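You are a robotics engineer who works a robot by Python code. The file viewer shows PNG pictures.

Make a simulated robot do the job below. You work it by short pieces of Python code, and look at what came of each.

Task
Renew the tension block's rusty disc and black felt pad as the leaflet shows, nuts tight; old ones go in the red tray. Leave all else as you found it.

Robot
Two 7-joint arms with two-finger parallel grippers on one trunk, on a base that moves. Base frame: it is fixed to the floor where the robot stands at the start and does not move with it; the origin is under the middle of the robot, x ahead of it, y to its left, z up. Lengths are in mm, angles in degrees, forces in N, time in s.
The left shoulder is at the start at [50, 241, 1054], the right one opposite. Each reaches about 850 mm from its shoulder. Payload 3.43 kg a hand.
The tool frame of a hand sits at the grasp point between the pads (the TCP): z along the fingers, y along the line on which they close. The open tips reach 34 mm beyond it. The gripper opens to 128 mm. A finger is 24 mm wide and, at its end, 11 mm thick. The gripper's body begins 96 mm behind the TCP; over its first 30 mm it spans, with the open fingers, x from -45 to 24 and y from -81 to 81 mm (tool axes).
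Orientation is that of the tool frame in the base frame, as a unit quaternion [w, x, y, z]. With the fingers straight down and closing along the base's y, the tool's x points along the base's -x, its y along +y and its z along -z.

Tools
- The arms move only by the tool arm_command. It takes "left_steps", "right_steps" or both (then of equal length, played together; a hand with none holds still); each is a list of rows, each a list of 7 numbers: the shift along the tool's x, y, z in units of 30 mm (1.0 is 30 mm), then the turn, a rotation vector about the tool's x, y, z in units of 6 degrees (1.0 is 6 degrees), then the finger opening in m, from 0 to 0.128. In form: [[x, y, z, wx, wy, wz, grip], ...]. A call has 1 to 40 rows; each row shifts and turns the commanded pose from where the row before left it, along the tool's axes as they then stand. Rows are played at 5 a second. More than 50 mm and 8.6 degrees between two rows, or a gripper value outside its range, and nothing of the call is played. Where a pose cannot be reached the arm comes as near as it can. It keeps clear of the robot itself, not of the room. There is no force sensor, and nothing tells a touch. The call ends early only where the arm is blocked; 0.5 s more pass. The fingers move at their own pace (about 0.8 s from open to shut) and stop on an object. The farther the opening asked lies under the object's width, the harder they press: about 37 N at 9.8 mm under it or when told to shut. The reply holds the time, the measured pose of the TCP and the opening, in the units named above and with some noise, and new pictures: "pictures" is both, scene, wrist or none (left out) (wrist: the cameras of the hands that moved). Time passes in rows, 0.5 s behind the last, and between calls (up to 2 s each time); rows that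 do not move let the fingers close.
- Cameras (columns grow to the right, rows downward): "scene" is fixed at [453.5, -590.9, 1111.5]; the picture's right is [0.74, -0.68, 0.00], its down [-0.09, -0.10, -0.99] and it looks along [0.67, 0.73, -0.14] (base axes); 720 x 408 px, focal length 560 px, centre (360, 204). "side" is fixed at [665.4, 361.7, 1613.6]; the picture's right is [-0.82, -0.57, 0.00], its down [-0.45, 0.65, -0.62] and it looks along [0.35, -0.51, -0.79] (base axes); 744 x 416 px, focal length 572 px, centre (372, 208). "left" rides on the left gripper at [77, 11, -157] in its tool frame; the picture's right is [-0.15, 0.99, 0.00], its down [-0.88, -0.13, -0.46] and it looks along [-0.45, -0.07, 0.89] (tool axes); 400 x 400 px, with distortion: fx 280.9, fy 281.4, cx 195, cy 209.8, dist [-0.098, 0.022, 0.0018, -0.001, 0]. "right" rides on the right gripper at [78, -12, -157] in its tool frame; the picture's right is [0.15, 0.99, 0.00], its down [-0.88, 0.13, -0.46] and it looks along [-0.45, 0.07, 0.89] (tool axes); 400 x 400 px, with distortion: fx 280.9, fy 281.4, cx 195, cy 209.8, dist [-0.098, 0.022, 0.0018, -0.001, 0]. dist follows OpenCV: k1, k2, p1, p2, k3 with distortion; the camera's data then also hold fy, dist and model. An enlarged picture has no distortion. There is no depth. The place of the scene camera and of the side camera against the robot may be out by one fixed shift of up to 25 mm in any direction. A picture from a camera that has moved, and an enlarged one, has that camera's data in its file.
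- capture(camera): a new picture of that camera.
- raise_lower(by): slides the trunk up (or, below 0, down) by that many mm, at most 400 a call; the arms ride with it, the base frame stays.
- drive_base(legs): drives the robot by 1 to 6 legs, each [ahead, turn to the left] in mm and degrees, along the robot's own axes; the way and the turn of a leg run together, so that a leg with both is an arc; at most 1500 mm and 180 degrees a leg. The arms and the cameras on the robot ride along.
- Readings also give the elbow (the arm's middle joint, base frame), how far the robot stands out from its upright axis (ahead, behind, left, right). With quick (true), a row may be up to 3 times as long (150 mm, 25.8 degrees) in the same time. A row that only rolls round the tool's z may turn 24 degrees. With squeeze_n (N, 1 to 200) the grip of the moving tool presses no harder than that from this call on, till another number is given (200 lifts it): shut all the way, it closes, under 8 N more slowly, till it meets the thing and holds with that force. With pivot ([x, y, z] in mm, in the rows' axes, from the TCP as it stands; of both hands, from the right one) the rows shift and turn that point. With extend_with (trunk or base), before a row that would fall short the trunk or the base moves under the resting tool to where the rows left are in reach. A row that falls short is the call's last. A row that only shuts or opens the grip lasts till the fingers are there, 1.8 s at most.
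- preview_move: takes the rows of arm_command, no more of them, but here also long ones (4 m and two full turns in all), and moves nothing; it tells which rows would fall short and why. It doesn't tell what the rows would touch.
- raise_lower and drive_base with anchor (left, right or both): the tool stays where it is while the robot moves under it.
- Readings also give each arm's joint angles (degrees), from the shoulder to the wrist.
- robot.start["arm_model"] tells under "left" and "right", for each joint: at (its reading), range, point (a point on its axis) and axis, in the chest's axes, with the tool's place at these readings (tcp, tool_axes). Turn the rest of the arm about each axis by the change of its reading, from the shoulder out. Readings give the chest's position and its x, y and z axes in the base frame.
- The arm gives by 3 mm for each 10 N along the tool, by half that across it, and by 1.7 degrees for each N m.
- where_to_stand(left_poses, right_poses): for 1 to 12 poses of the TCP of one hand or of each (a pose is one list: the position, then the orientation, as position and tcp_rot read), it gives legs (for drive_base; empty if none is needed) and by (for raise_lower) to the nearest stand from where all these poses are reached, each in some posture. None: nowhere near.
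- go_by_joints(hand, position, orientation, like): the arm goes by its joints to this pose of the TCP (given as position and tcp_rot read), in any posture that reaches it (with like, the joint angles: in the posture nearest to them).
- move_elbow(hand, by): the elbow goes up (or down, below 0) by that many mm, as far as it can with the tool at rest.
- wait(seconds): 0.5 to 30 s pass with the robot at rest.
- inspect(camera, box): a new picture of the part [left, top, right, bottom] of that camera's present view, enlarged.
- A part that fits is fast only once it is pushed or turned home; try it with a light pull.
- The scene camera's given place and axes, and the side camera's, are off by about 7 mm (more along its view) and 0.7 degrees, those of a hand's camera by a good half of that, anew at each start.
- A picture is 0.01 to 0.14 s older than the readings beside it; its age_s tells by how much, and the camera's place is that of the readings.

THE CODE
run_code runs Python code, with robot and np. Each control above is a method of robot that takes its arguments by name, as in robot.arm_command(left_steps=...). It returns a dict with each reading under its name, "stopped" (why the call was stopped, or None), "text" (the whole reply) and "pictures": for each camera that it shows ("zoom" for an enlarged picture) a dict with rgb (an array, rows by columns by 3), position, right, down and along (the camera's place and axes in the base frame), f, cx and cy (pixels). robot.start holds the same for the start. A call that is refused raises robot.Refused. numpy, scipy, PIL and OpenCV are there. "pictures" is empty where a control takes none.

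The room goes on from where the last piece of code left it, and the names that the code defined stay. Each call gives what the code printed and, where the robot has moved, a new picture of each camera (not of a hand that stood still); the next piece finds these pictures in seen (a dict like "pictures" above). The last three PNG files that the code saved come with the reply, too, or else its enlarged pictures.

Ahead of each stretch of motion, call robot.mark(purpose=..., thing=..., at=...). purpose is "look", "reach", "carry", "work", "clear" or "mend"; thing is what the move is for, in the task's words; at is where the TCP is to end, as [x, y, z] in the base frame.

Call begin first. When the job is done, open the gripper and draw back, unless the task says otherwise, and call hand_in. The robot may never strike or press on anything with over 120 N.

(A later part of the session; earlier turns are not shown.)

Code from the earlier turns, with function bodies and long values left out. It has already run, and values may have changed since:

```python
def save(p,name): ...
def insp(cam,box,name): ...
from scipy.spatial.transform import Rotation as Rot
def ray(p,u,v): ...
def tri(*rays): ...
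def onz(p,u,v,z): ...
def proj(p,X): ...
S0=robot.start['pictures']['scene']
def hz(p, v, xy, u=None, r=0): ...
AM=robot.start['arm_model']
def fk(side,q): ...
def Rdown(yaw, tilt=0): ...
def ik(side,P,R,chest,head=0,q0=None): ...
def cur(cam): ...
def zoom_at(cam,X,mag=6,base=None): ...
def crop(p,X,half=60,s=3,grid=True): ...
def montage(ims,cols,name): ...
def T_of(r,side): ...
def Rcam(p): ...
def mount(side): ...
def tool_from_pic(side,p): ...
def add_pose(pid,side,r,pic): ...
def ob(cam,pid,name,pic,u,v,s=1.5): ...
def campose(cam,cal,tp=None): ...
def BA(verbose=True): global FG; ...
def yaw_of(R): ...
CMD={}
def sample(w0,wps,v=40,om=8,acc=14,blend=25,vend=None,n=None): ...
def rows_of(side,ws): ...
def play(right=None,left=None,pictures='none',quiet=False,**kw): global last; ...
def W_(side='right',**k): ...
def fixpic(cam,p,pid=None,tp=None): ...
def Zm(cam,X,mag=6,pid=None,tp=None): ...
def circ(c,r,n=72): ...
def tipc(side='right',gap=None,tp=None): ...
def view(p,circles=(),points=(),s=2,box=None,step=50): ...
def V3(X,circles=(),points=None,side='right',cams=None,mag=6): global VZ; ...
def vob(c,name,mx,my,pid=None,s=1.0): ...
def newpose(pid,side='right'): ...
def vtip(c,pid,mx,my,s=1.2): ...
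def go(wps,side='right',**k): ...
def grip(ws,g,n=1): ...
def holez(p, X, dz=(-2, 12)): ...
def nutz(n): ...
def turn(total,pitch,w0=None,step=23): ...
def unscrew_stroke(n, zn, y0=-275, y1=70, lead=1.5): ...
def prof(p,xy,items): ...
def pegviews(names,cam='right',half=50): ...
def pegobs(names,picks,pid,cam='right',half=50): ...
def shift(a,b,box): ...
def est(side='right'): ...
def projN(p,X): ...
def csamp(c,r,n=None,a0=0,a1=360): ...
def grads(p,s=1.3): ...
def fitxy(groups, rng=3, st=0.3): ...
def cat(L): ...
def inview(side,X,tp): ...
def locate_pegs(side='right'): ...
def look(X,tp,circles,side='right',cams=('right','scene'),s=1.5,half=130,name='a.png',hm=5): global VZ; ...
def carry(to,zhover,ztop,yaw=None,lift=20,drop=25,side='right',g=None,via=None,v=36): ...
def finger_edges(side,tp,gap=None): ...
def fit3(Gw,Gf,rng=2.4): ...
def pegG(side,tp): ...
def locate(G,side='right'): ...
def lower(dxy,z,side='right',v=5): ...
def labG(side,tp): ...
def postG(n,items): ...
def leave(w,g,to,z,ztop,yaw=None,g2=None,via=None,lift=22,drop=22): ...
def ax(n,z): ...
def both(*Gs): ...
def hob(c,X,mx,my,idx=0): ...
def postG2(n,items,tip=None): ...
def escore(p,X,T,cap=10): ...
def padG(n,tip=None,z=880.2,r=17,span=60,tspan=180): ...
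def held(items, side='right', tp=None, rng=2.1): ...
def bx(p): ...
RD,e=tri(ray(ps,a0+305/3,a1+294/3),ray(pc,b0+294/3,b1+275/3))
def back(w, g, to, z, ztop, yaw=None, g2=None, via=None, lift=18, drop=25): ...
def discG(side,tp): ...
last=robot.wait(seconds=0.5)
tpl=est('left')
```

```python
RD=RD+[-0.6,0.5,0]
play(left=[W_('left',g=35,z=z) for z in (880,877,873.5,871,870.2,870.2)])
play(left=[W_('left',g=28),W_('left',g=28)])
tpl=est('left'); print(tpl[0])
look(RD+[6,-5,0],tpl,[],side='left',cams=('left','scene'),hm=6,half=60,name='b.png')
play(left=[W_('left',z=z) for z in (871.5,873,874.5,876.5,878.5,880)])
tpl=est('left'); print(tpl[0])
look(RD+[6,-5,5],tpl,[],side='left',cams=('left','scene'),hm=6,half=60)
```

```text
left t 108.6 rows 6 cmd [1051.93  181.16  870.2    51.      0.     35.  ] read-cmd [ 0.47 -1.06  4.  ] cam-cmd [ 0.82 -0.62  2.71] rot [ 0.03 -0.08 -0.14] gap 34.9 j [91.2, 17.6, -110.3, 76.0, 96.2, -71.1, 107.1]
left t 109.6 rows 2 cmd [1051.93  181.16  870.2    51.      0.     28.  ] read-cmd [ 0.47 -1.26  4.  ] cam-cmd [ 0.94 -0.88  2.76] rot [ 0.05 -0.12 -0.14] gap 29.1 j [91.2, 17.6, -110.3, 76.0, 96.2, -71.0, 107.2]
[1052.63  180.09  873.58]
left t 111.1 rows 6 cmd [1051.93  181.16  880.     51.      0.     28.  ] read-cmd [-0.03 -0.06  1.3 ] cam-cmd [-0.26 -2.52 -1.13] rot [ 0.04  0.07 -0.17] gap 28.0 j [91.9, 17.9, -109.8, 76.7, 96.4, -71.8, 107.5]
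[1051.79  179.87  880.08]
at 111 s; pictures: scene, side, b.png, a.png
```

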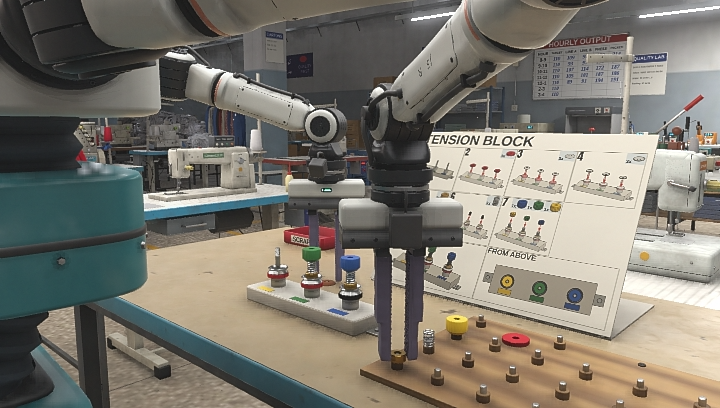

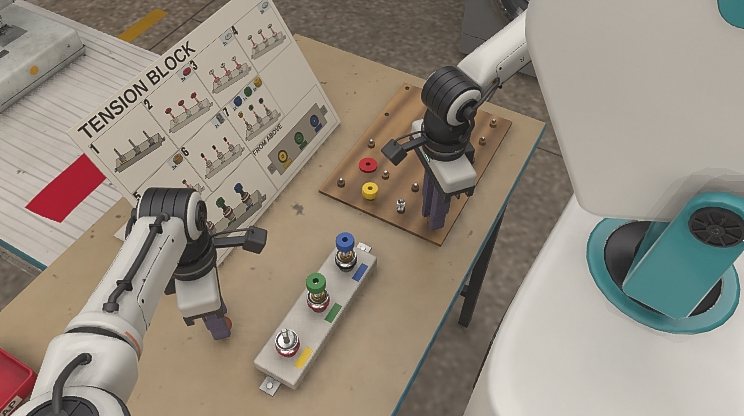

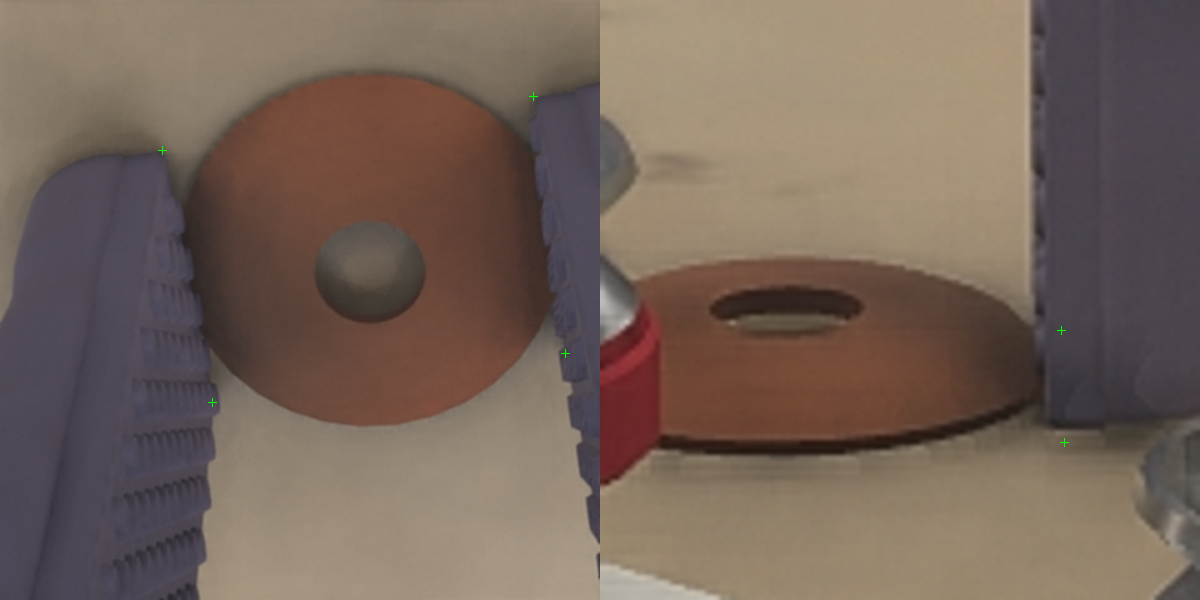

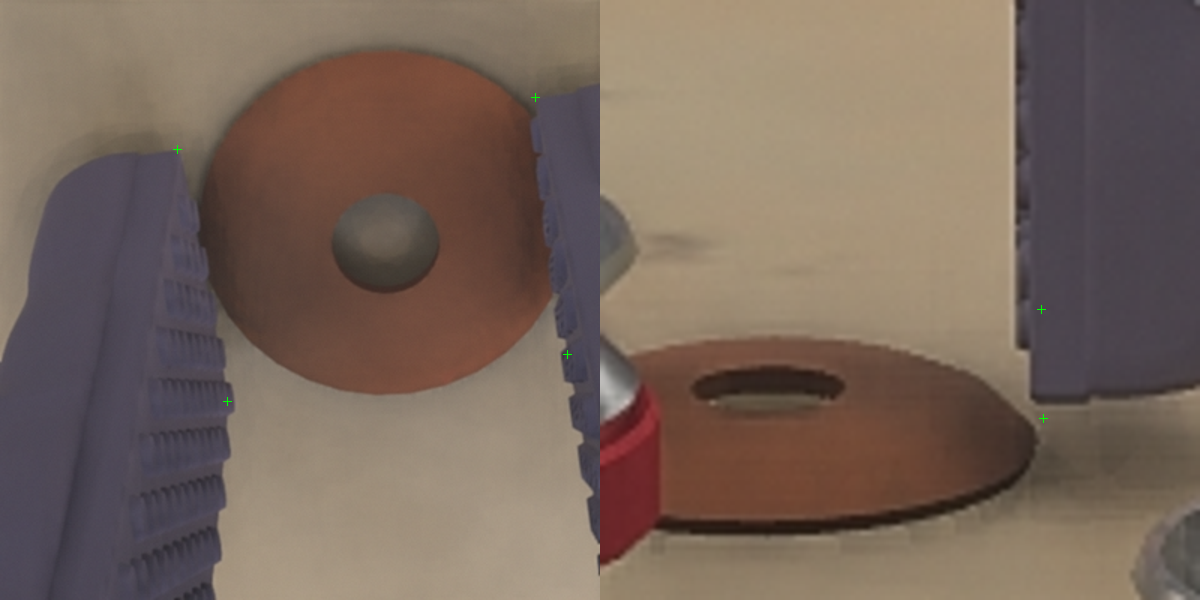

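```python
E0=np.array([775,150,840.4]); E1=np.array([762,290,840.4])
ps=Zm('side',np.array([785,100,840.4]),6); p1=Zm('scene',E1,6); p0=Zm('scene',E0,6)
ims=[view(ps,[],[np.array([785,100,840.4])],1),view(p0,[],[E0],1),view(p1,[],[E1],1)]
montage(ims,2,'a.png')
```

```text
at 111 s; pictures: a.png
```

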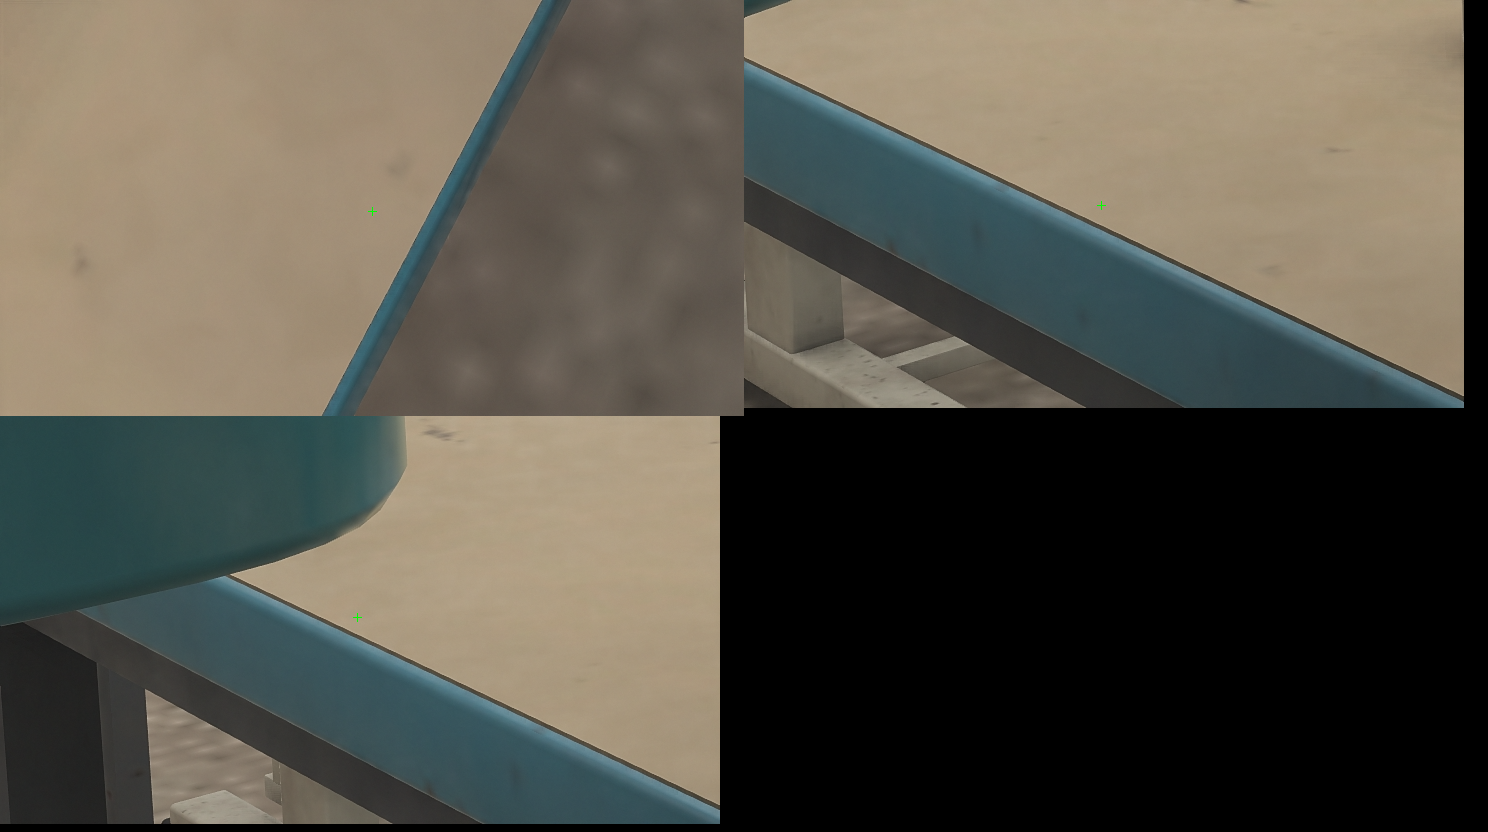

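```python
A=[onz(ps,543,0,840.4),onz(ps,322,415,840.4),onz(p0,0,58,840.4),onz(p0,719,396,840.4),onz(p1,232,573-416,840.4),onz(p1,719,805-416,840.4)]
A=np.array(A);print(A); cf=np.polyfit(A[:,1],A[:,0],1); print(cf,A[:,0]-np.polyval(cf,A[:,1]))
def plane(p,a,b):
    o,d1=ray(p,*a);_,d2=ray(p,*b);n=np.cross(d1,d2);return n/np.linalg.norm(n),o
n1,o1=plane(ps,(571,0),(354,415)); n2,o2=plane(p0,(0,177),(441,407))
for y in (80,150):
    X=np.linalg.solve(np.array([n1,n2,[0,1,0]]),[n1@o1,n2@o2,y]); print('blue lower edge',X,'out by',np.polyval(cf,y)-X[0])
ch=np.array(last['chest position'])
def Rside(head,pitch=0,flip=False):
    # fingers point along heading, pitched down; closing axis about vertical; flip picks the side of the camera
    h=np.radians(head);p=np.radians(pitch)
    z=np.array([np.cos(h)*np.cos(p),np.sin(h)*np.cos(p),-np.sin(p)]); x=np.array([np.sin(h),-np.cos(h),0])*(-1 if flip else 1); return np.array([x,np.cross(z,x),z]).T
q0=np.array(last['left_joint angles'])
for y in (260,330,400):
  for head in (5,-30,-58):
    for flip in (False,True):
        R=Rside(head,10,flip); tip=np.array([np.polyval(cf,y)-6,y,843]); P=tip-R[:,2]*32
        best=None
        for qs in ([0,30,-60,110,60,40,0],[-20,40,-40,120,0,60,90],[30,60,-90,110,120,60,-60],q0):
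            q,e,pp=ik('left',P,R,ch,0.9,q0=qs); mar=np.min(np.minimum(q-np.array(AM['left']['range'])[:,0],np.array(AM['left']['range'])[:,1]-q))
            if best is None or (e<1 and mar>best[3]) or (best[1]>1 and e<best[1]): best=(q,e,pp,mar)
        print(y,head,flip,best[0].round(0),round(best[1],1),'elbow',best[2][3].round(0),'wrist',best[2][5].round(0))
```

```text
[[779.09  31.24 840.4 ]
 [768.9  146.4  840.4 ]
 [752.57 318.28 840.4 ]
 [781.82  -1.54 840.4 ]
 [750.92 351.5  840.4 ]
 [772.33 103.77 840.4 ]]
[ -0.09 781.76] [ 0.13  0.23 -0.73 -0.08  0.6  -0.15]
blue lower edge [772.29  80.   808.21] out by 2.317310144298972
blue lower edge [765.88 150.   808.17] out by 2.4643333967056833
260 5 False [-42.  38. -60. 120.  73.  74.  18.] 0.0 elbow [ 411.  501. 1009.] wrist [490. 237. 889.]
260 5 True [ -42.   38.  -60.  120.   73.   74. -162.] 0.0 elbow [ 411.  501. 1009.] wrist [490. 237. 890.]
260 -30 False [  11.   70. -113.  123.   76.   72.   35.] 0.0 elbow [ 587.  612. 1084.] wrist [524. 392. 889.]
260 -30 True [  11.   70. -113.  123.   76.   72. -145.] 0.0 elbow [ 587.  612. 1084.] wrist [524. 392. 890.]
260 -58 False [  24.   83. -109.  117.   43.   50.   73.] 0.0 elbow [ 590.  632. 1150.] wrist [613. 484. 889.]
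260 -58 True [  24.   83. -109.  117.   43.   50. -107.] 0.0 elbow [ 590.  632. 1150.] wrist [613. 484. 890.]
330 5 False [-43.  52. -59. 122.  77.  80.  27.] 0.0 elbow [ 443.  559. 1049.] wrist [483. 307. 889.]
330 5 True [ -43.   52.  -59.  122.   77.   80. -153.] 0.0 elbow [ 442.  559. 1049.] wrist [483. 307. 890.]
330 -30 False [  10.   80. -113.  118.   68.   75.   50.] 0.0 elbow [ 578.  628. 1133.] wrist [518. 462. 889.]
330 -30 True [  10.   80. -113.  118.   68.   75. -130.] 0.0 elbow [ 578.  628. 1133.] wrist [518. 462. 890.]
330 -58 False [  19.   89. -103.  108.   35.   60.   84.] 0.0 elbow [ 577.  636. 1177.] wrist [606. 554. 889.]
330 -58 True [  19.   89. -103.  108.   35.   60.  -96.] 0.0 elbow [ 577.  636. 1177.] wrist [606. 554. 890.]
400 5 False [-40.  66. -64. 121.  82.  89.  39.] 0.0 elbow [ 489.  601. 1090.] wrist [477. 377. 889.]
400 5 True [ -40.   66.  -64.  121.   82.   89. -141.] 0.0 elbow [ 489.  601. 1090.] wrist [477. 377. 890.]
400 -30 False [  10.   86. -112.  110.   63.   79.   63.] 0.0 elbow [ 571.  634. 1166.] wrist [511. 532. 889.]
400 -30 True [  10.   86. -112.  110.   63.   79. -117.] 0.0 elbow [ 571.  634. 1166.] wrist [511. 532. 890.]
400 -58 False [  17.   91. -102.   97.   31.   72.   91.] 0.0 elbow [ 573.  636. 1189.] wrist [600. 624. 889.]
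400 -58 True [  17.   91. -102.   97.   31.   72.  -89.] 0.0 elbow [ 573.  636. 1189.] wrist [600. 624. 890.]
at 111 s; pictures: none, as the robot has not moved
```

```python
TAX={'left':'y','right':'y'}
def Rof(side,w): return Rdown(w[3],w[4]) if TAX[side]=='y' else Rdown(w[3],0)@Rot.from_euler('x',w[4],degrees=True).as_matrix()
def rows_of(side,ws):
    p=CMD[side]['w'][:3].copy();R=CMD[side]['R'].copy();rows=[]
    for w in ws:
        Rn=Rof(side,w); d=R.T@(w[:3]-p)/30; rv=np.degrees(Rot.from_matrix(R.T@Rn).as_rotvec())/6
        d[np.abs(d)<1e-7]=0; rv[np.abs(rv)<1e-7]=0
        rows.append([*map(float,d),*map(float,rv),float(np.clip(w[5],0,128)/1000)]);p=w[:3].copy();R=Rn
    return rows
def play(right=None,left=None,pictures='none',quiet=False,**kw):
    global last
    n=max(len(right or []),len(left or [])); a={}; W={}
    for s,ws in (('right',right),('left',left)):
        if ws: W[s]=list(ws)+[ws[-1]]*(n-len(ws)); a[s+'_steps']=rows_of(s,W[s])
    r=robot.arm_command(pictures=pictures,**a,**kw); last=r
    for s in W:
        w=W[s][-1]; CMD[s]=dict(w=np.array(w,float),R=Rof(s,w))
        p,R=est(s); e=np.degrees(Rot.from_matrix(R@CMD[s]['R'].T).as_rotvec())
        if not quiet: print(s,'t',r['clock'],'cmd',w,'est-cmd',p-w[:3],'rot',e,'gap',r[s+'_finger_gap'],'j',np.round(r[s+'_joint angles']).astype(int).tolist())
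    if r['stopped']: print('STOPPED',r['stopped'],r['text']); raise RuntimeError('stopped')
    return r
TAX['left']='x'
EN=np.array([1,-cf[0],0]);EN/=np.linalg.norm(EN); EH=np.degrees(np.arctan2(EN[1],EN[0]))
def inside(P): return float((np.array([P[0],P[1],0])-[cf[1],0,0])@EN)
w=CMD['left']['w']; P=np.array([w[0],w[1]]); h=141.; path=[]
for s in range(0,2000):
    if s>268: h=min(h+np.degrees(1/90),180+EH)
    P=P+[np.cos(np.radians(h)),np.sin(np.radians(h))]; path.append([P[0],P[1],872.3,h-90,0,31])
    if inside(P)<14: break
print(path[-1],len(path))
start=[W_('left',g=35,z=z) for z in (880,876.5,873.5,872.3)]+[W_('left',g=31,z=872.3)]
wdrag=start+sample(start[-1],path[9:-5:10]+[path[-1]],v=20,om=7,acc=5,blend=5,vend=4)
print(len(wdrag))
pe=np.array(path[-1][:3])-12*EN
hz_=[*(pe-EN*(5+34+12)),90+EH,90,24]; hz_[2]=843
prev=[np.array(path[100]),np.array(path[260]),np.array(path[-1]),np.array([pe[0],pe[1],905,90+EH,0,36]),np.array([pe[0]-50,pe[1]-5,890,90+EH,45,30]),np.array(hz_)]
print(robot.preview_move(left_steps=rows_of('left',prev))['text'])
```

```text
[np.float64(762.4633291097144), np.float64(368.39036905635277), 872.3, np.float64(95.10991620057666), 0, 31] 354
30
left hand would fall short: row 3, 4, 5, 6 (row 3: joint 4 at its end (1 is at the shoulder); short by 20.0 mm and 9.0 degrees; the last pose is in reach with the trunk moved by -150.0 mm; with extend_with the robot looks for a place from which the rows are in reach)
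at 111 s; pictures: scene, side
```

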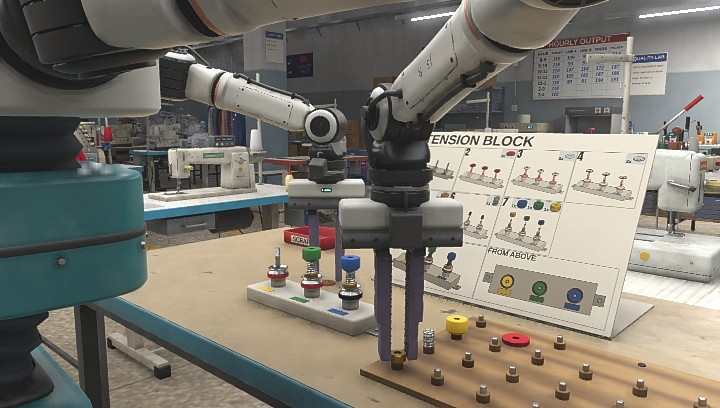

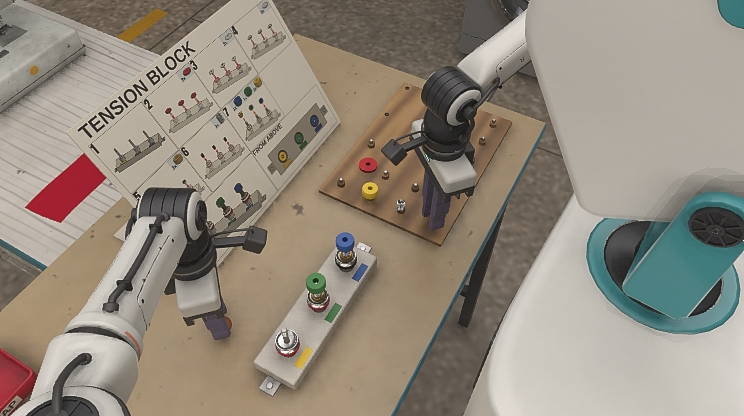

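```python
def mkpath(h0,rad=70):
    w=CMD['left']['w']; P=np.array([w[0],w[1]]); h=h0; path=[]
    dturn=rad*np.sin(np.radians(180+EH-h0))+14+6
    for s in range(0,2000):
        if inside(P)<dturn: h=min(h+np.degrees(1/rad),180+EH)
        P=P+[np.cos(np.radians(h)),np.sin(np.radians(h))]; path.append([P[0],P[1],872.3,h-90,0,31])
        if inside(P)<14: break
    return path
for h0 in (134,130,126,122):
    path=mkpath(h0); pe=np.array(path[-1][:3])-12*EN
    hz_=np.array([*(pe-EN*(5+34)),90+EH,90,24]); hz_[2]=843
    prev=[np.array(path[100]),np.array(path[-90]),np.array(path[-1]),np.array([pe[0],pe[1],872.3,90+EH,0,36]),np.array([pe[0],pe[1],895,90+EH,0,36]),np.array([pe[0]-40,pe[1]-4,890,90+EH,45,30]),hz_+[-15,0,10,0,-10,0],hz_]
    print(h0,np.round(path[-1],1),robot.preview_move(left_steps=rows_of('left',prev))['text'])
```

```text
134 [755.3 443.  872.3  95.1   0.   31. ] left hand would fall short: row 4, 5, 6, 7, 8 (row 4: joint 4 at its end (1 is at the shoulder); short by 5.0 mm and 0.0 degrees; another posture of the arm reaches the last pose; with extend_with the robot looks for a place from which the rows are in reach)
130 [752.3 483.8 872.3  95.1   0.   31. ] left hand would fall short: row 6, 7, 8 (row 6: joint 4 at its end (1 is at the shoulder); short by 39.0 mm and 43.0 degrees; another posture of the arm reaches the last pose; with extend_with the robot looks for a place from which the rows are in reach)
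126 [748.  532.4 872.3  95.1   0.   31. ] left hand would fall short: row 6, 7, 8 (row 6: joint 4 at its end (1 is at the shoulder); short by 24.0 mm and 26.0 degrees; another posture of the arm reaches the last pose; with extend_with the robot looks for a place from which the rows are in reach)
122 [742.3 593.6 872.3  95.1   0.   31. ] every row is in reach
at 111 s; pictures: scene, side
```

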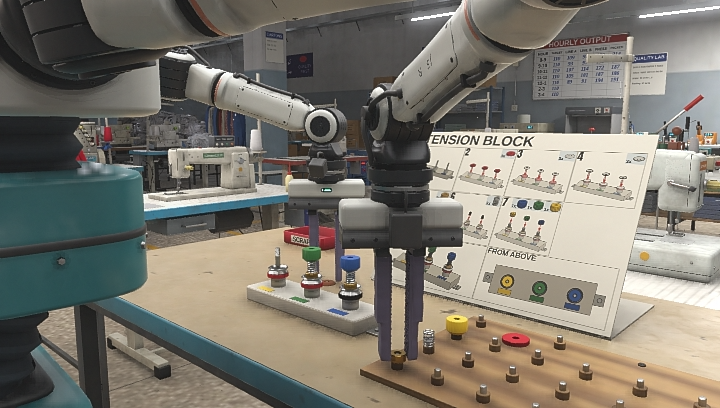

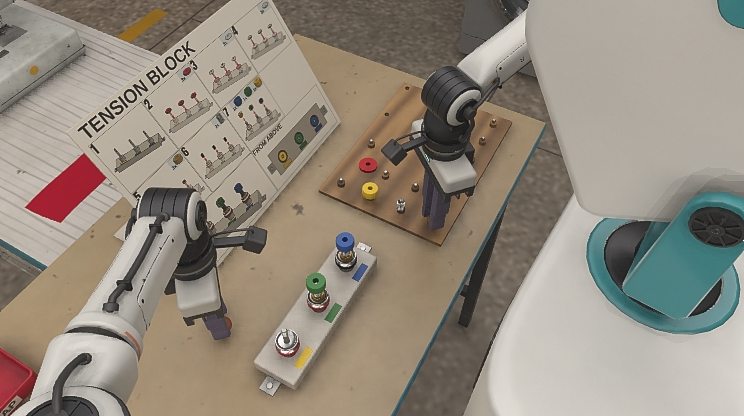

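```python
print('corner',onz(fixpic('scene',S0),55.5,267,840.4))
path=mkpath(122)
start=[W_('left',g=38,z=z,yaw=y) for z,y in ((880,45),(878,38),(875,33),(873,32),(872.3,32))]+[W_('left',g=32,z=872.3,yaw=32)]
for p_ in path: p_[5]=32
wdrag=start+sample(start[-1],path[9:-5:10]+[path[-1]],v=24,om=7.5,acc=6,blend=5,vend=5)
print(len(wdrag))
robot.mark(purpose='mend',thing='fallen rusty disc',at=[float(path[-1][0]-12),float(path[-1][1]),874])
play(left=wdrag)
tpl=est('left'); c=np.array([*tpl[0][:2],841.3])
def edgepts(y0,off=0): return [np.array([np.polyval(cf,y)-off,y,840.4]) for y in np.arange(y0-30,y0+31,10)]
pz=Zm('left',c,4,tp=tpl); view(pz,[(c,15.7)],edgepts(c[1])+tipc('left',tp=tpl),2).save('a.png')
```

```text
corner [724.27 629.59 840.4 ]
38
left t 119.5 cmd [742.29 593.57 872.3   95.11   0.    32.  ] est-cmd [0.54 0.02 1.01] rot [ 0.23 -0.18  0.43] gap 31.6 j [105, 119, -118, 123, 76, -81, 101]
at 120 s; pictures: scene, left, side, a.png
```

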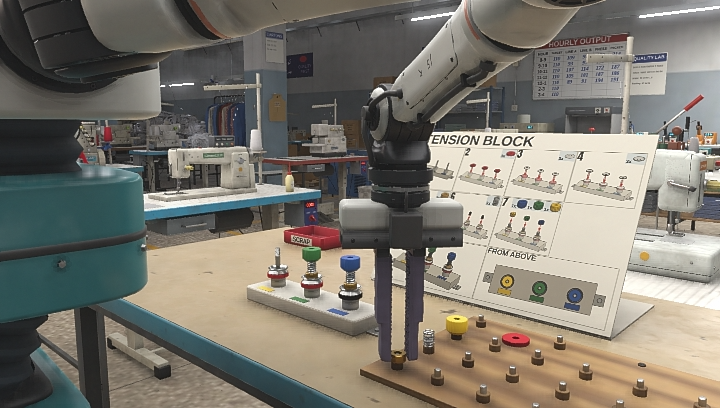

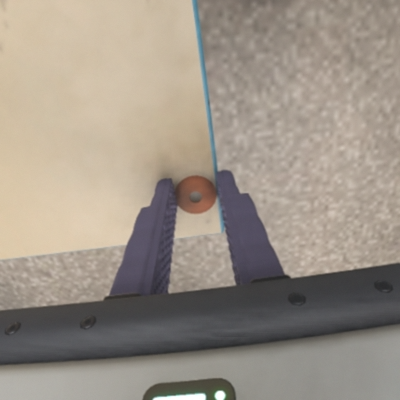

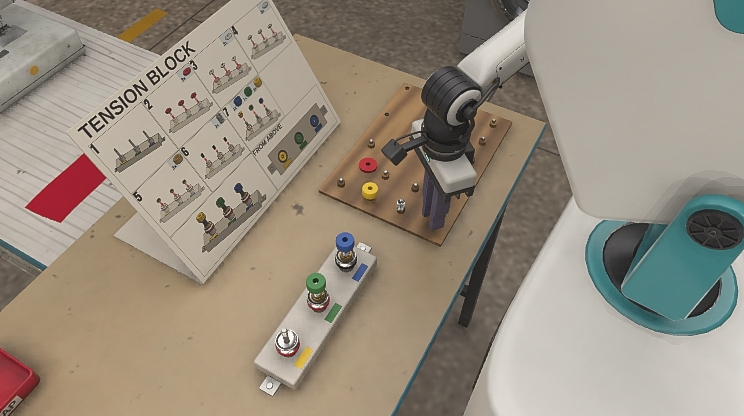

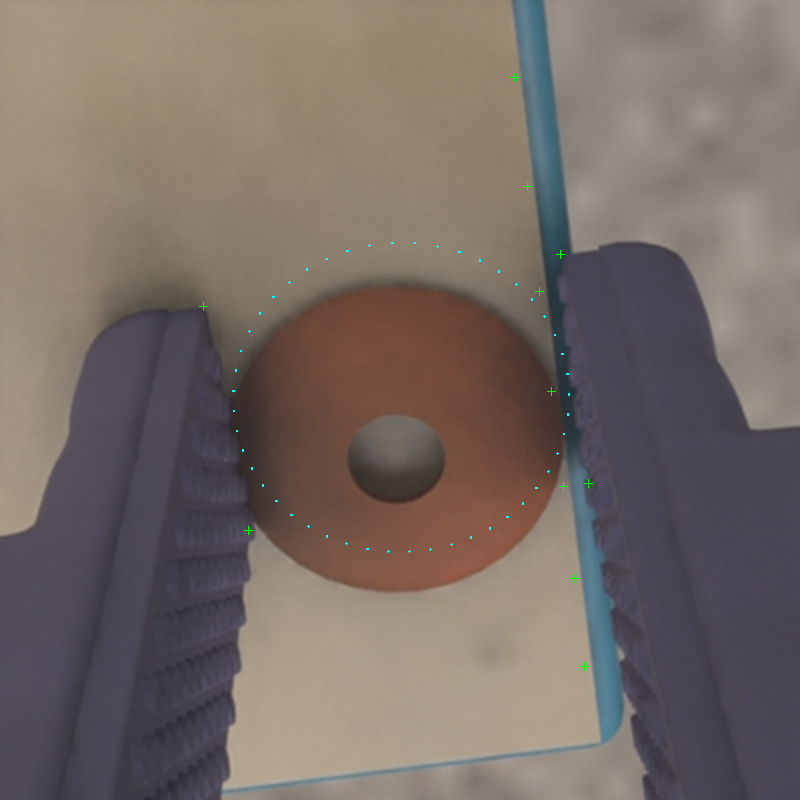

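```python
w=CMD['left']['w']; t=w.copy(); t[:3]-=12.8*EN
play(left=sample(w,[t],v=3,acc=2))
tpl=est('left'); c=np.array([*tpl[0][:2],841.3])
pz=Zm('left',c,4,tp=tpl); view(pz,[(c,15.7)],edgepts(c[1])+tipc('left',tp=tpl),2).save('a.png')
```

```text
left t 121.2 cmd [729.54 592.43 872.3   95.11   0.    32.  ] est-cmd [ 0.07 -0.84  1.05] rot [ 0.2  -0.21  0.21] gap 32.1 j [104, 122, -117, 124, 75, -81, 100]
at 121 s; pictures: scene, left, side, a.png
```

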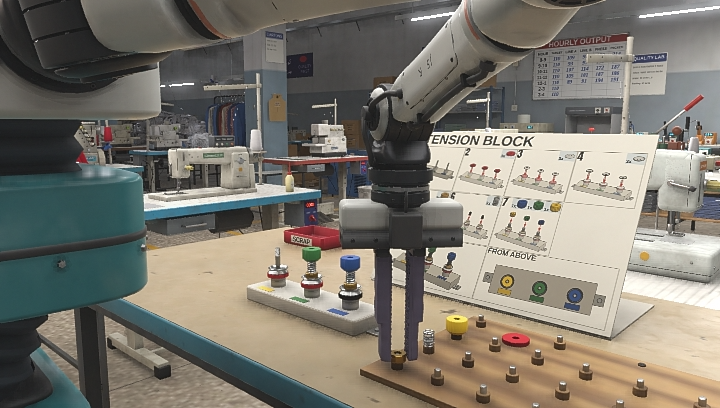

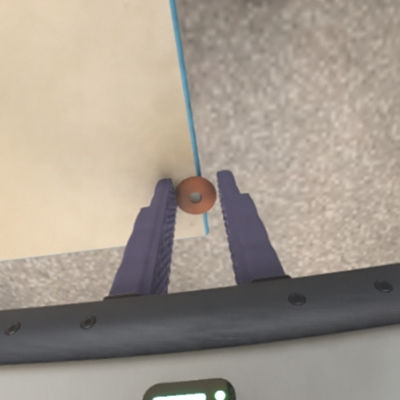

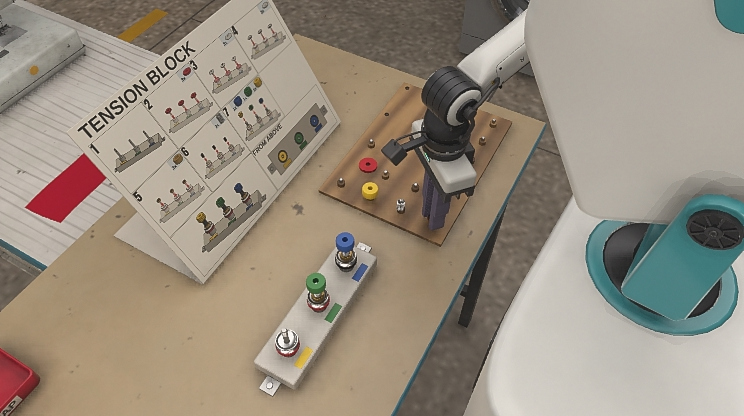

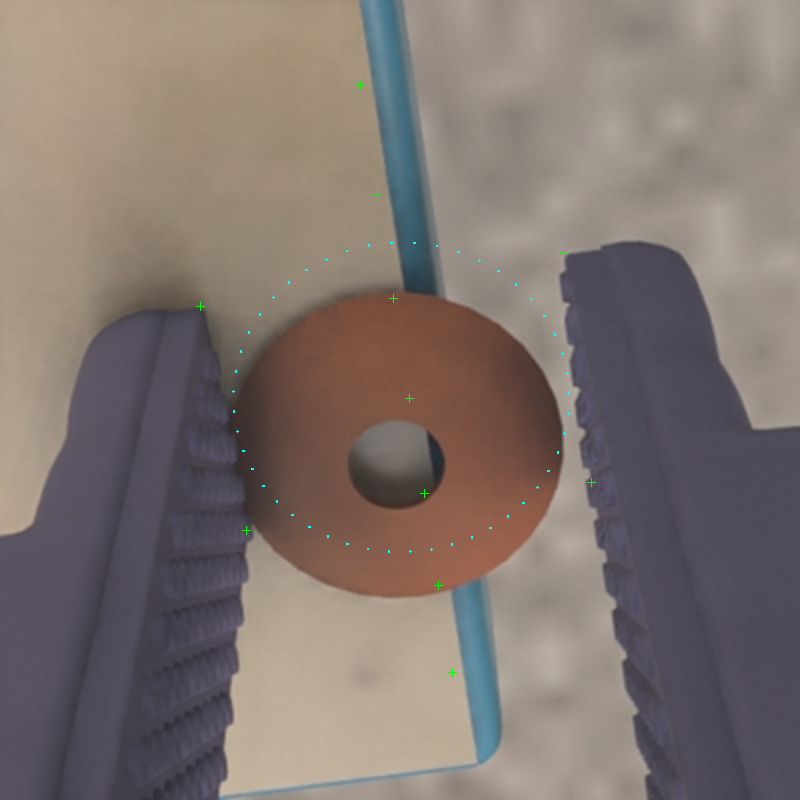

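```python
DC=onz(pz,398/2,445/2,841.3); ET=onz(pz,428/2,445/2,840.4); print(DC,ET,tpl[0])
YL=90+EH
def tipw(tip,tilt,g,yaw=None):
    w=np.array([0,0,0,YL if yaw is None else yaw,tilt,g],float); w[:3]=np.array(tip)-Rof('left',w)[:,2]*33.8; return w
def at(d,z): return np.array([*(DC-d*EN)[:2],z])
w=W_('left',g=40)
wps=[W_('left',g=40,z=890)]+[tipw(at(d,z),t,g) for d,z,t,g in [(8,862,15,36),(22,861,35,30),(32,855,60,24),(33,846,82,20),(24,842.5,90,20)]]
wl=[w]+sample(w,wps,v=14,om=8,acc=5,blend=12,vend=4); print(len(wl))
pv=robot.preview_move(left_steps=rows_of('left',wl))['text']; print(pv)
if pv.startswith('every'):
    robot.mark(purpose='mend',thing='fallen rusty disc',at=[float(x) for x in tipw(at(6,842.5),90,0)[:3]])
    play(left=wl)
    tpl=est('left')
    pz=Zm('left',DC,4,tp=tpl); view(pz,[(DC,15.7),(DC+[0,0,3.4],4.6)],tipc('left',tp=tpl),2).save('a.png')
```

```text
[730.17 595.91 841.3 ] [727.35 596.49 840.4 ] [729.62 591.59 873.35]
17
left hand would fall short: row 10, 11, 12, 13, 14, 15, 16 (row 10: joint 2, 5 at its end (1 is at the shoulder); short by 8.0 mm and 7.0 degrees; another posture of the arm reaches the last pose; with extend_with the robot looks for a place from which the rows are in reach)
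at 121 s; pictures: scene, side
```

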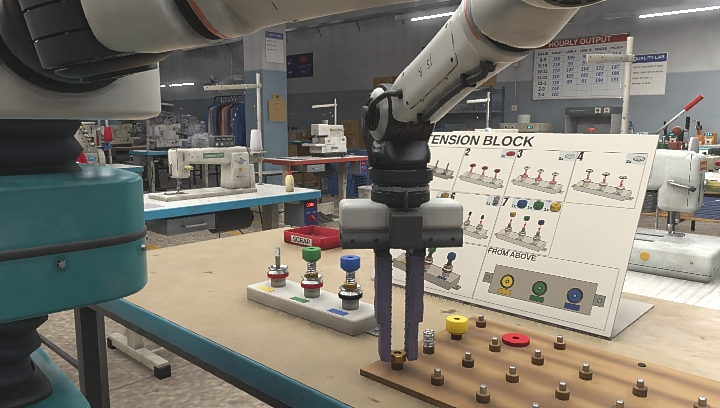

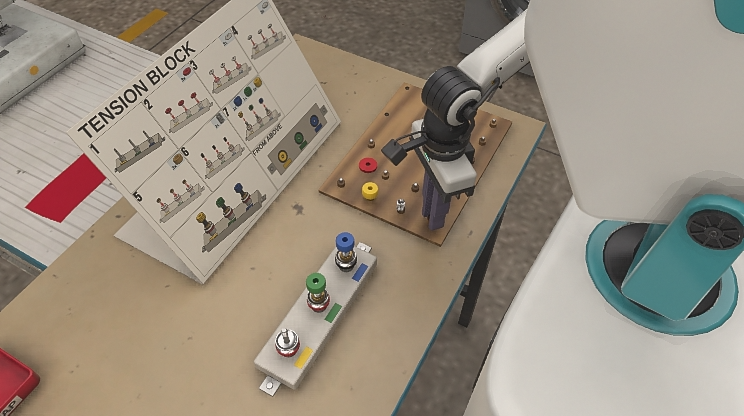

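```python
ch=np.array(last['chest position']); Rh=Rot.from_euler('z',0.9,degrees=True).as_matrix()
qn=np.array(last['left_joint angles']); rg=np.array(AM['left']['range'])
wt=tipw(at(26,842.5),90,20); Rt=Rof('left',wt); print(wt)
rs=np.random.RandomState(0); sols=[]
for k in range(60):
    q,e,pp=ik('left',wt[:3],Rt,ch,0.9,q0=rg[:,0]+rs.rand(7)*(rg[:,1]-rg[:,0]))
    if e<0.5: sols.append((np.min(np.minimum(q-rg[:,0],rg[:,1]-q)),q,pp[3]))
sols.sort(key=lambda s:np.abs(s[1]-qn).sum())
for m,q,el in sols[:25]: print(round(m),q.round(0),el.round(0))
```

```text
[670.61 590.58 842.5   95.11  90.    20.  ]
0 [  -7.   76. -107.   90.   93.  115.   77.] [ 557.  622. 1112.]
0 [  -7.   76. -107.   90.   93.  115.   77.] [ 557.  622. 1112.]
0 [  -7.   76. -107.   90.   93.  115.   77.] [ 557.  622. 1112.]
1 [ -12.   76. -101.   90.   91.  114.   77.] [ 552.  622. 1115.]
3 [-18.  77. -93.  90.  90. 112.  77.] [ 545.  622. 1118.]
4 [-22.  77. -88.  90.  89. 111.  77.] [ 540.  622. 1119.]
4 [-24.  77. -87.  90.  89. 111.  77.] [ 539.  622. 1120.]
0 [115. 111. 147.  90.  75.  97.  79.] [ 473.  610. 1138.]
0 [115. 111. 147.  90.  75.  97.  79.] [ 473.  610. 1138.]
1 [116. 110. 146.  90.  76.  97.  79.] [ 476.  611. 1137.]
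5 [-61.  71. -39.  90.  78.  99.  79.] [ 484.  614. 1136.]
11 [131. 106. 125.  90.  82. 104.  78.] [ 507.  619. 1130.]
10 [134. 105. 121.  90.  83. 105.  78.] [ 511.  619. 1129.]
9 [136. 105. 118.  90.  84. 106.  77.] [ 515.  620. 1128.]
0 [-66.  69. -31.  90.  75.  96.  79.] [ 470.  609. 1138.]
0 [-66.  69. -31.  90.  75.  96.  79.] [ 470.  609. 1138.]
3 [161. 103.  87.  90.  90. 112.  77.] [ 544.  622. 1118.]
0 [  -7.   76. -107.   90.  -87. -115. -103.] [ 557.  622. 1112.]
0 [  -7.   76. -107.   90.  -87. -115. -103.] [ 557.  622. 1112.]
0 [  -7.   76. -107.   90.  -87. -115. -103.] [ 557.  622. 1112.]
0 [  -7.   76. -107.   90.  -87. -115. -103.] [ 557.  622. 1112.]
1 [ -11.   76. -102.   90.  -89. -114. -103.] [ 552.  622. 1115.]
0 [   3.   -5.  119.   90.   87. -115.   -7.] [585. 314. 893.]
0 [   3.   -5.  119.   90.   87. -115.   -7.] [585. 314. 893.]
0 [   3.   -5.  119.   90.   87. -115.   -7.] [585. 314. 893.]
at 121 s; pictures: none, as the robot has not moved
```

```python
def fkw(side,q):
    p,R,pp=fk(side,q); return ch+Rh@p,Rh@R,(Rh@pp.T).T+ch
w1=W_('left',z=930,g=24); q1,e,_=ik('left',w1[:3],Rof('left',w1),ch,0.9,q0=qn); print(q1,e)
for yaw,tilt in ((YL,90),(YL-12,87)):
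  for zt in (880,):
    wt=tipw(at(45,zt),tilt,20,yaw)
    q2,e,_=ik('left',wt[:3],Rof('left',wt),ch,0.9,q0=[-35,76,-72,92,85,105,77]); print('target',q2,e)
    wt=tipw(at(6,842.5),tilt,20,yaw); print('final',*ik('left',wt[:3],Rof('left',wt),ch,0.9,q0=q2)[:2])
    for t in np.linspace(0,1,9):
        p,R,pp=fkw('left',q1+(q2-q1)*t); print(round(t,2),'tip',(p+34*R[:,2]).round(0),'z',R[:,2].round(2),'elbow',pp[3].round(0))
```

```text
[ 104.73  122.96 -106.18  126.93   81.4   -91.8    99.16] 0.0005527451956653052
target [-39.75  81.19 -74.62  96.59  85.43 114.18  75.36] 0.00036934407840931
final [-33.88  77.38 -71.47  91.59  86.6  105.37  77.11] 0.0003634155604449944
0.0 tip [730. 592. 896.] z [ 0.  0. -1.] elbow [ 429.  594. 1160.]
0.12 tip [789. 600. 869.] z [ 0.18 -0.   -0.98] elbow [ 448.  607. 1207.]
0.25 tip [841. 595. 841.] z [ 0.36 -0.04 -0.93] elbow [ 480.  618. 1238.]
0.38 tip [878. 578. 815.] z [ 0.53 -0.11 -0.84] elbow [ 517.  627. 1249.]
0.5 tip [893. 557. 796.] z [ 0.68 -0.18 -0.71] elbow [ 550.  633. 1242.]
0.62 tip [882. 543. 788.] z [ 0.81 -0.21 -0.55] elbow [ 571.  636. 1221.]
0.75 tip [843. 544. 797.] z [ 0.91 -0.17 -0.37] elbow [ 576.  636. 1193.]
0.88 tip [777. 563. 825.] z [ 0.98 -0.06 -0.18] elbow [ 564.  634. 1166.]
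1.0 tip [686. 592. 880.] z [1.   0.09 0.  ] elbow [ 536.  628. 1149.]
target [-39.67  84.97 -76.06  90.09  78.37 111.62  81.07] 0.00030692368611662246
final [-33.84  81.09 -72.48  85.2   78.48 102.66  84.  ] 0.000383767431111177
0.0 tip [730. 592. 896.] z [ 0.  0. -1.] elbow [ 429.  594. 1160.]
0.12 tip [784. 612. 867.] z [ 0.17  0.02 -0.98] elbow [ 445.  606. 1207.]
0.25 tip [831. 621. 839.] z [ 0.35  0.01 -0.94] elbow [ 476.  616. 1239.]
0.38 tip [865. 617. 813.] z [ 0.51 -0.03 -0.86] elbow [ 511.  625. 1254.]
0.5 tip [879. 603. 792.] z [ 0.66 -0.1  -0.75] elbow [ 544.  631. 1250.]
0.62 tip [867. 587. 783.] z [ 0.78 -0.16 -0.6 ] elbow [ 568.  635. 1233.]
0.75 tip [829. 577. 792.] z [ 0.88 -0.2  -0.43] elbow [ 577.  636. 1208.]
0.88 tip [767. 579. 823.] z [ 0.95 -0.18 -0.24] elbow [ 570.  635. 1183.]
1.0 tip [686. 592. 880.] z [ 0.99 -0.12 -0.05] elbow [ 548.  632. 1165.]
at 121 s; pictures: none, as the robot has not moved
```

```python
res=[]
w=W_('left',g=40)
for yawf,tf in ((YL,90),(YL-12,88)):
  for mid in [[(0,-60,900,20),(20,-90,900,55)],[(-60,-60,900,15),(-30,-80,920,60)],[(-80,-20,900,30),(-40,-20,930,70)],[(-120,-80,930,30),(-60,-100,950,75)],[(-40,-130,900,30),(20,-130,900,70)],[(0,20,870,30),(30,20,870,60)]]:
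    wps=[W_('left',g=40,z=895)]+[tipw(at(d,z)+[0,dy,0],t,30,YL+(yawf-YL)*t/90) for d,dy,z,t in mid]+[tipw(at(40,852),tf-6,20,yawf),tipw(at(24,842.5),tf,20,yawf),tipw(at(6,842.5),tf,20,yawf)]
    wl=sample(w,wps,v=30,om=8,acc=10,blend=15,vend=8)
    pv=robot.preview_move(left_steps=rows_of('left',wl[:40]))['text']; print(round(yawf),mid,len(wl),pv[:150])
```

```text
95 [(0, -60, 900, 20), (20, -90, 900, 55)] 16 left hand would fall short: row 5, 6, 7, 8, 9, 12, 13, 14 (row 5: joint 4 at its end (1 is at the shoulder); short by 12.0 mm and 4.0 degrees; another
95 [(-60, -60, 900, 15), (-30, -80, 920, 60)] 18 left hand would fall short: row 7, 8, 9, 10 (row 7: joint 4 at its end (1 is at the shoulder); short by 8.0 mm and 6.0 degrees; another posture of the
95 [(-80, -20, 900, 30), (-40, -20, 930, 70)] 18 every row is in reach
95 [(-120, -80, 930, 30), (-60, -100, 950, 75)] 21 left hand would fall short: row 8, 9, 10, 11, 12, 13, 18 (row 8: joint 4 at its end (1 is at the shoulder); short by 12.0 mm and 7.0 degrees; another 
95 [(-40, -130, 900, 30), (20, -130, 900, 70)] 19 left hand would fall short: row 5, 6, 7, 8, 9, 10, 11 (row 5: joint 4 at its end (1 is at the shoulder); short by 18.0 mm and 4.0 degrees; another pos
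95 [(0, 20, 870, 30), (30, 20, 870, 60)] 16 left hand would fall short: row 8, 9, 10, 11, 12, 13, 14 (row 8: joint 2 at its end (1 is at the shoulder); short by 3.0 mm and 2.0 degrees; another p
83 [(0, -60, 900, 20), (20, -90, 900, 55)] 16 left hand would fall short: row 5, 6, 7, 8 (row 5: joint 2, 4 at its end (1 is at the shoulder); short by 9.0 mm and 3.0 degrees; another posture of t
83 [(-60, -60, 900, 15), (-30, -80, 920, 60)] 18 left hand would fall short: row 8 (row 8: joint 2, 4 at its end (1 is at the shoulder); short by 11.0 mm and 8.0 degrees; another posture of the arm r
83 [(-80, -20, 900, 30), (-40, -20, 930, 70)] 18 every row is in reach
83 [(-120, -80, 930, 30), (-60, -100, 950, 75)] 21 left hand would fall short: row 8, 9, 10, 11 (row 8: joint 4 at its end (1 is at the shoulder); short by 4.0 mm and 2.0 degrees; another posture of th
83 [(-40, -130, 900, 30), (20, -130, 900, 70)] 19 left hand would fall short: row 5, 6, 7, 8, 9, 10, 11 (row 5: joint 4 at its end (1 is at the shoulder); short by 17.0 mm and 4.0 degrees; another pos
83 [(0, 20, 870, 30), (30, 20, 870, 60)] 16 left hand would fall short: row 9, 10, 11, 12, 13, 14 (row 9: joint 2, 5 at its end (1 is at the shoulder); short by 8.0 mm and 5.0 degrees; another p
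at 121 s; pictures: scene, side
```

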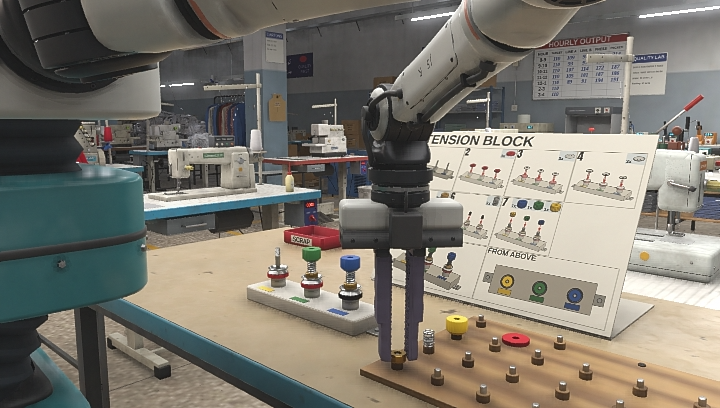

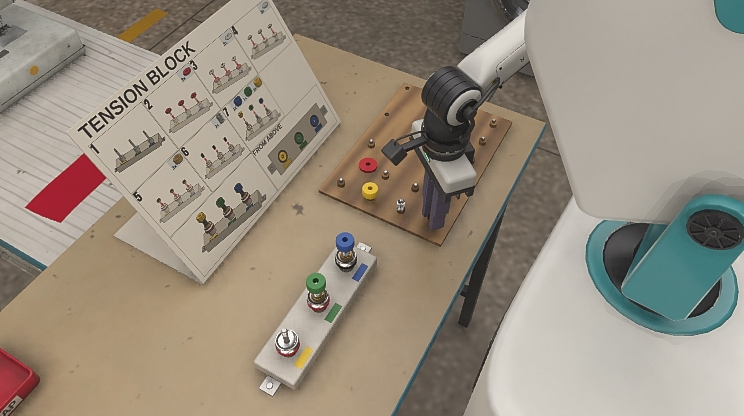

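```python
ok=None
for extra in ([(42,0,885,78)],[(35,0,880,78)],[]):
    mid=[(-80,-20,900,30),(-40,-20,930,70)]+extra
    wps=[W_('left',g=40,z=895)]+[tipw(at(d,z)+[0,dy,0],t,26) for d,dy,z,t in mid]+[tipw(at(44,850),86,20),tipw(at(26,842.5),90,20)]
    wl=[w]+sample(w,wps,v=22,om=6.5,acc=7,blend=15,vend=5)
    pv=robot.preview_move(left_steps=rows_of('left',wl+[tipw(at(6,842.5),90,20)]))['text']; print(extra,len(wl),pv[:150])
    if pv.startswith('every'): ok=wl;break
if ok:
    robot.mark(purpose='mend',thing='fallen rusty disc',at=[float(x) for x in tipw(at(6,842.5),90,0)[:3]])
    play(left=ok)
    tpl=est('left')
    pz=Zm('left',DC-10*EN,4,tp=tpl); view(pz,[(DC,15.7),(DC+[0,0,3.4],4.6)],tipc('left',tp=tpl),2).save('a.png')
```

```text
[(42, 0, 885, 78)] 23 every row is in reach
left t 128.0 cmd [670.61 590.58 842.5   95.11  90.    20.  ] est-cmd [-0.32 -0.02  0.08] rot [-0.   -0.22  0.1 ] gap 20.2 j [-6, 76, -109, 90, 93, 116, 77]
at 128 s; pictures: scene, left, side, a.png
```

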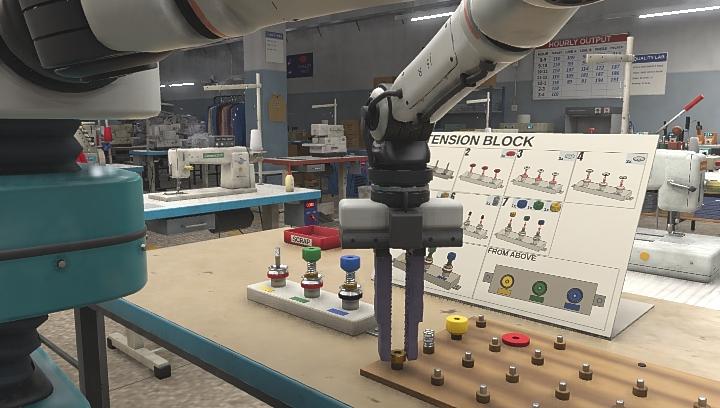

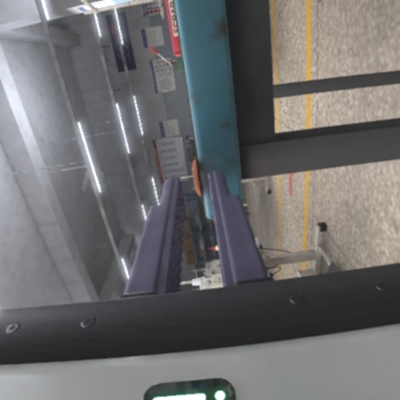

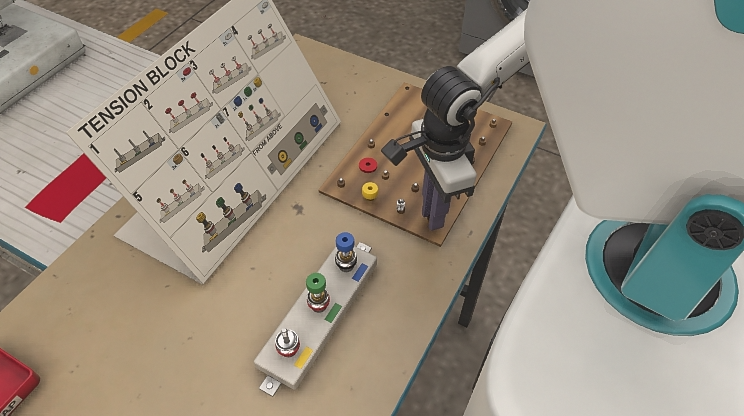

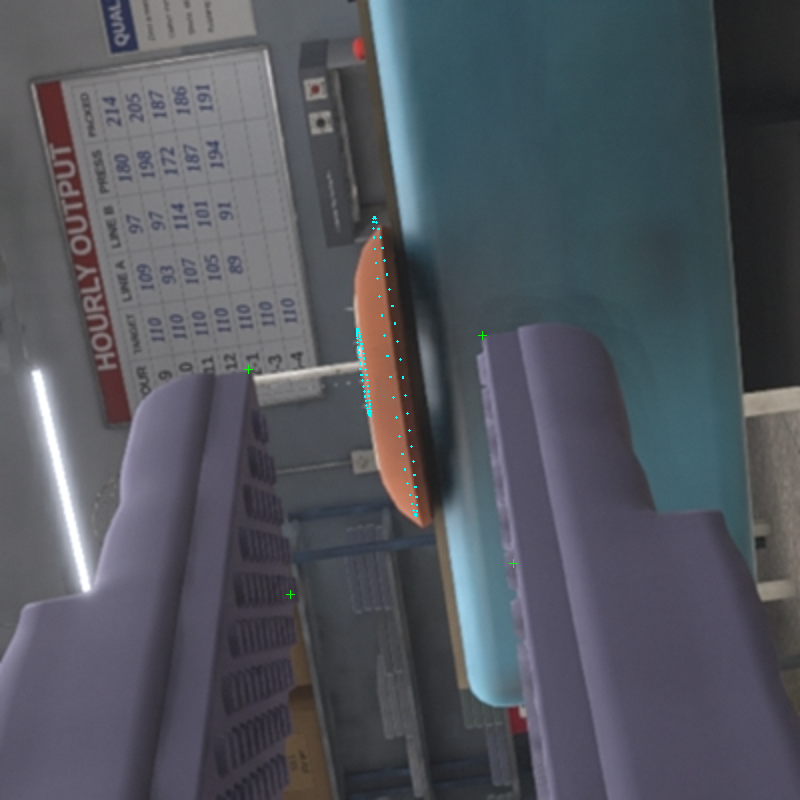

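```python
w=CMD['left']['w']; t=tipw(at(5.5,842.1)+[0,0.5,0],90,15)
play(left=sample(w,[t],v=6,acc=3))
tpl=est('left')
pz=Zm('left',DC-6*EN,4,tp=tpl); im1=view(pz,[(DC,15.7),(DC+[0,0,3.4],4.6)],tipc('left',tp=tpl),1.5)
play(left=[W_('left',g=0.8),W_('left',g=0.8)])
tpl=est('left')
pz=Zm('left',DC-6*EN,4,tp=tpl); im2=view(pz,[(DC,15.7),(DC+[0,0,3.4],4.6)],tipc('left',tp=tpl),1.5)
montage([im1,im2],2,'a.png')
```

```text
left t 129.4 cmd [691.03 592.91 842.1   95.11  90.    15.  ] est-cmd [-0.86  0.68  0.4 ] rot [-0.2  -0.24  0.18] gap 16.0 j [-4, 78, -108, 92, 93, 112, 77]
left t 130.3 cmd [691.03 592.91 842.1   95.11  90.     0.8 ] est-cmd [-0.33  0.53  0.87] rot [-0.05 -0.2   0.27] gap 3.4 j [-4, 78, -107, 92, 93, 112, 77]
at 130 s; pictures: scene, left, side, a.png
```

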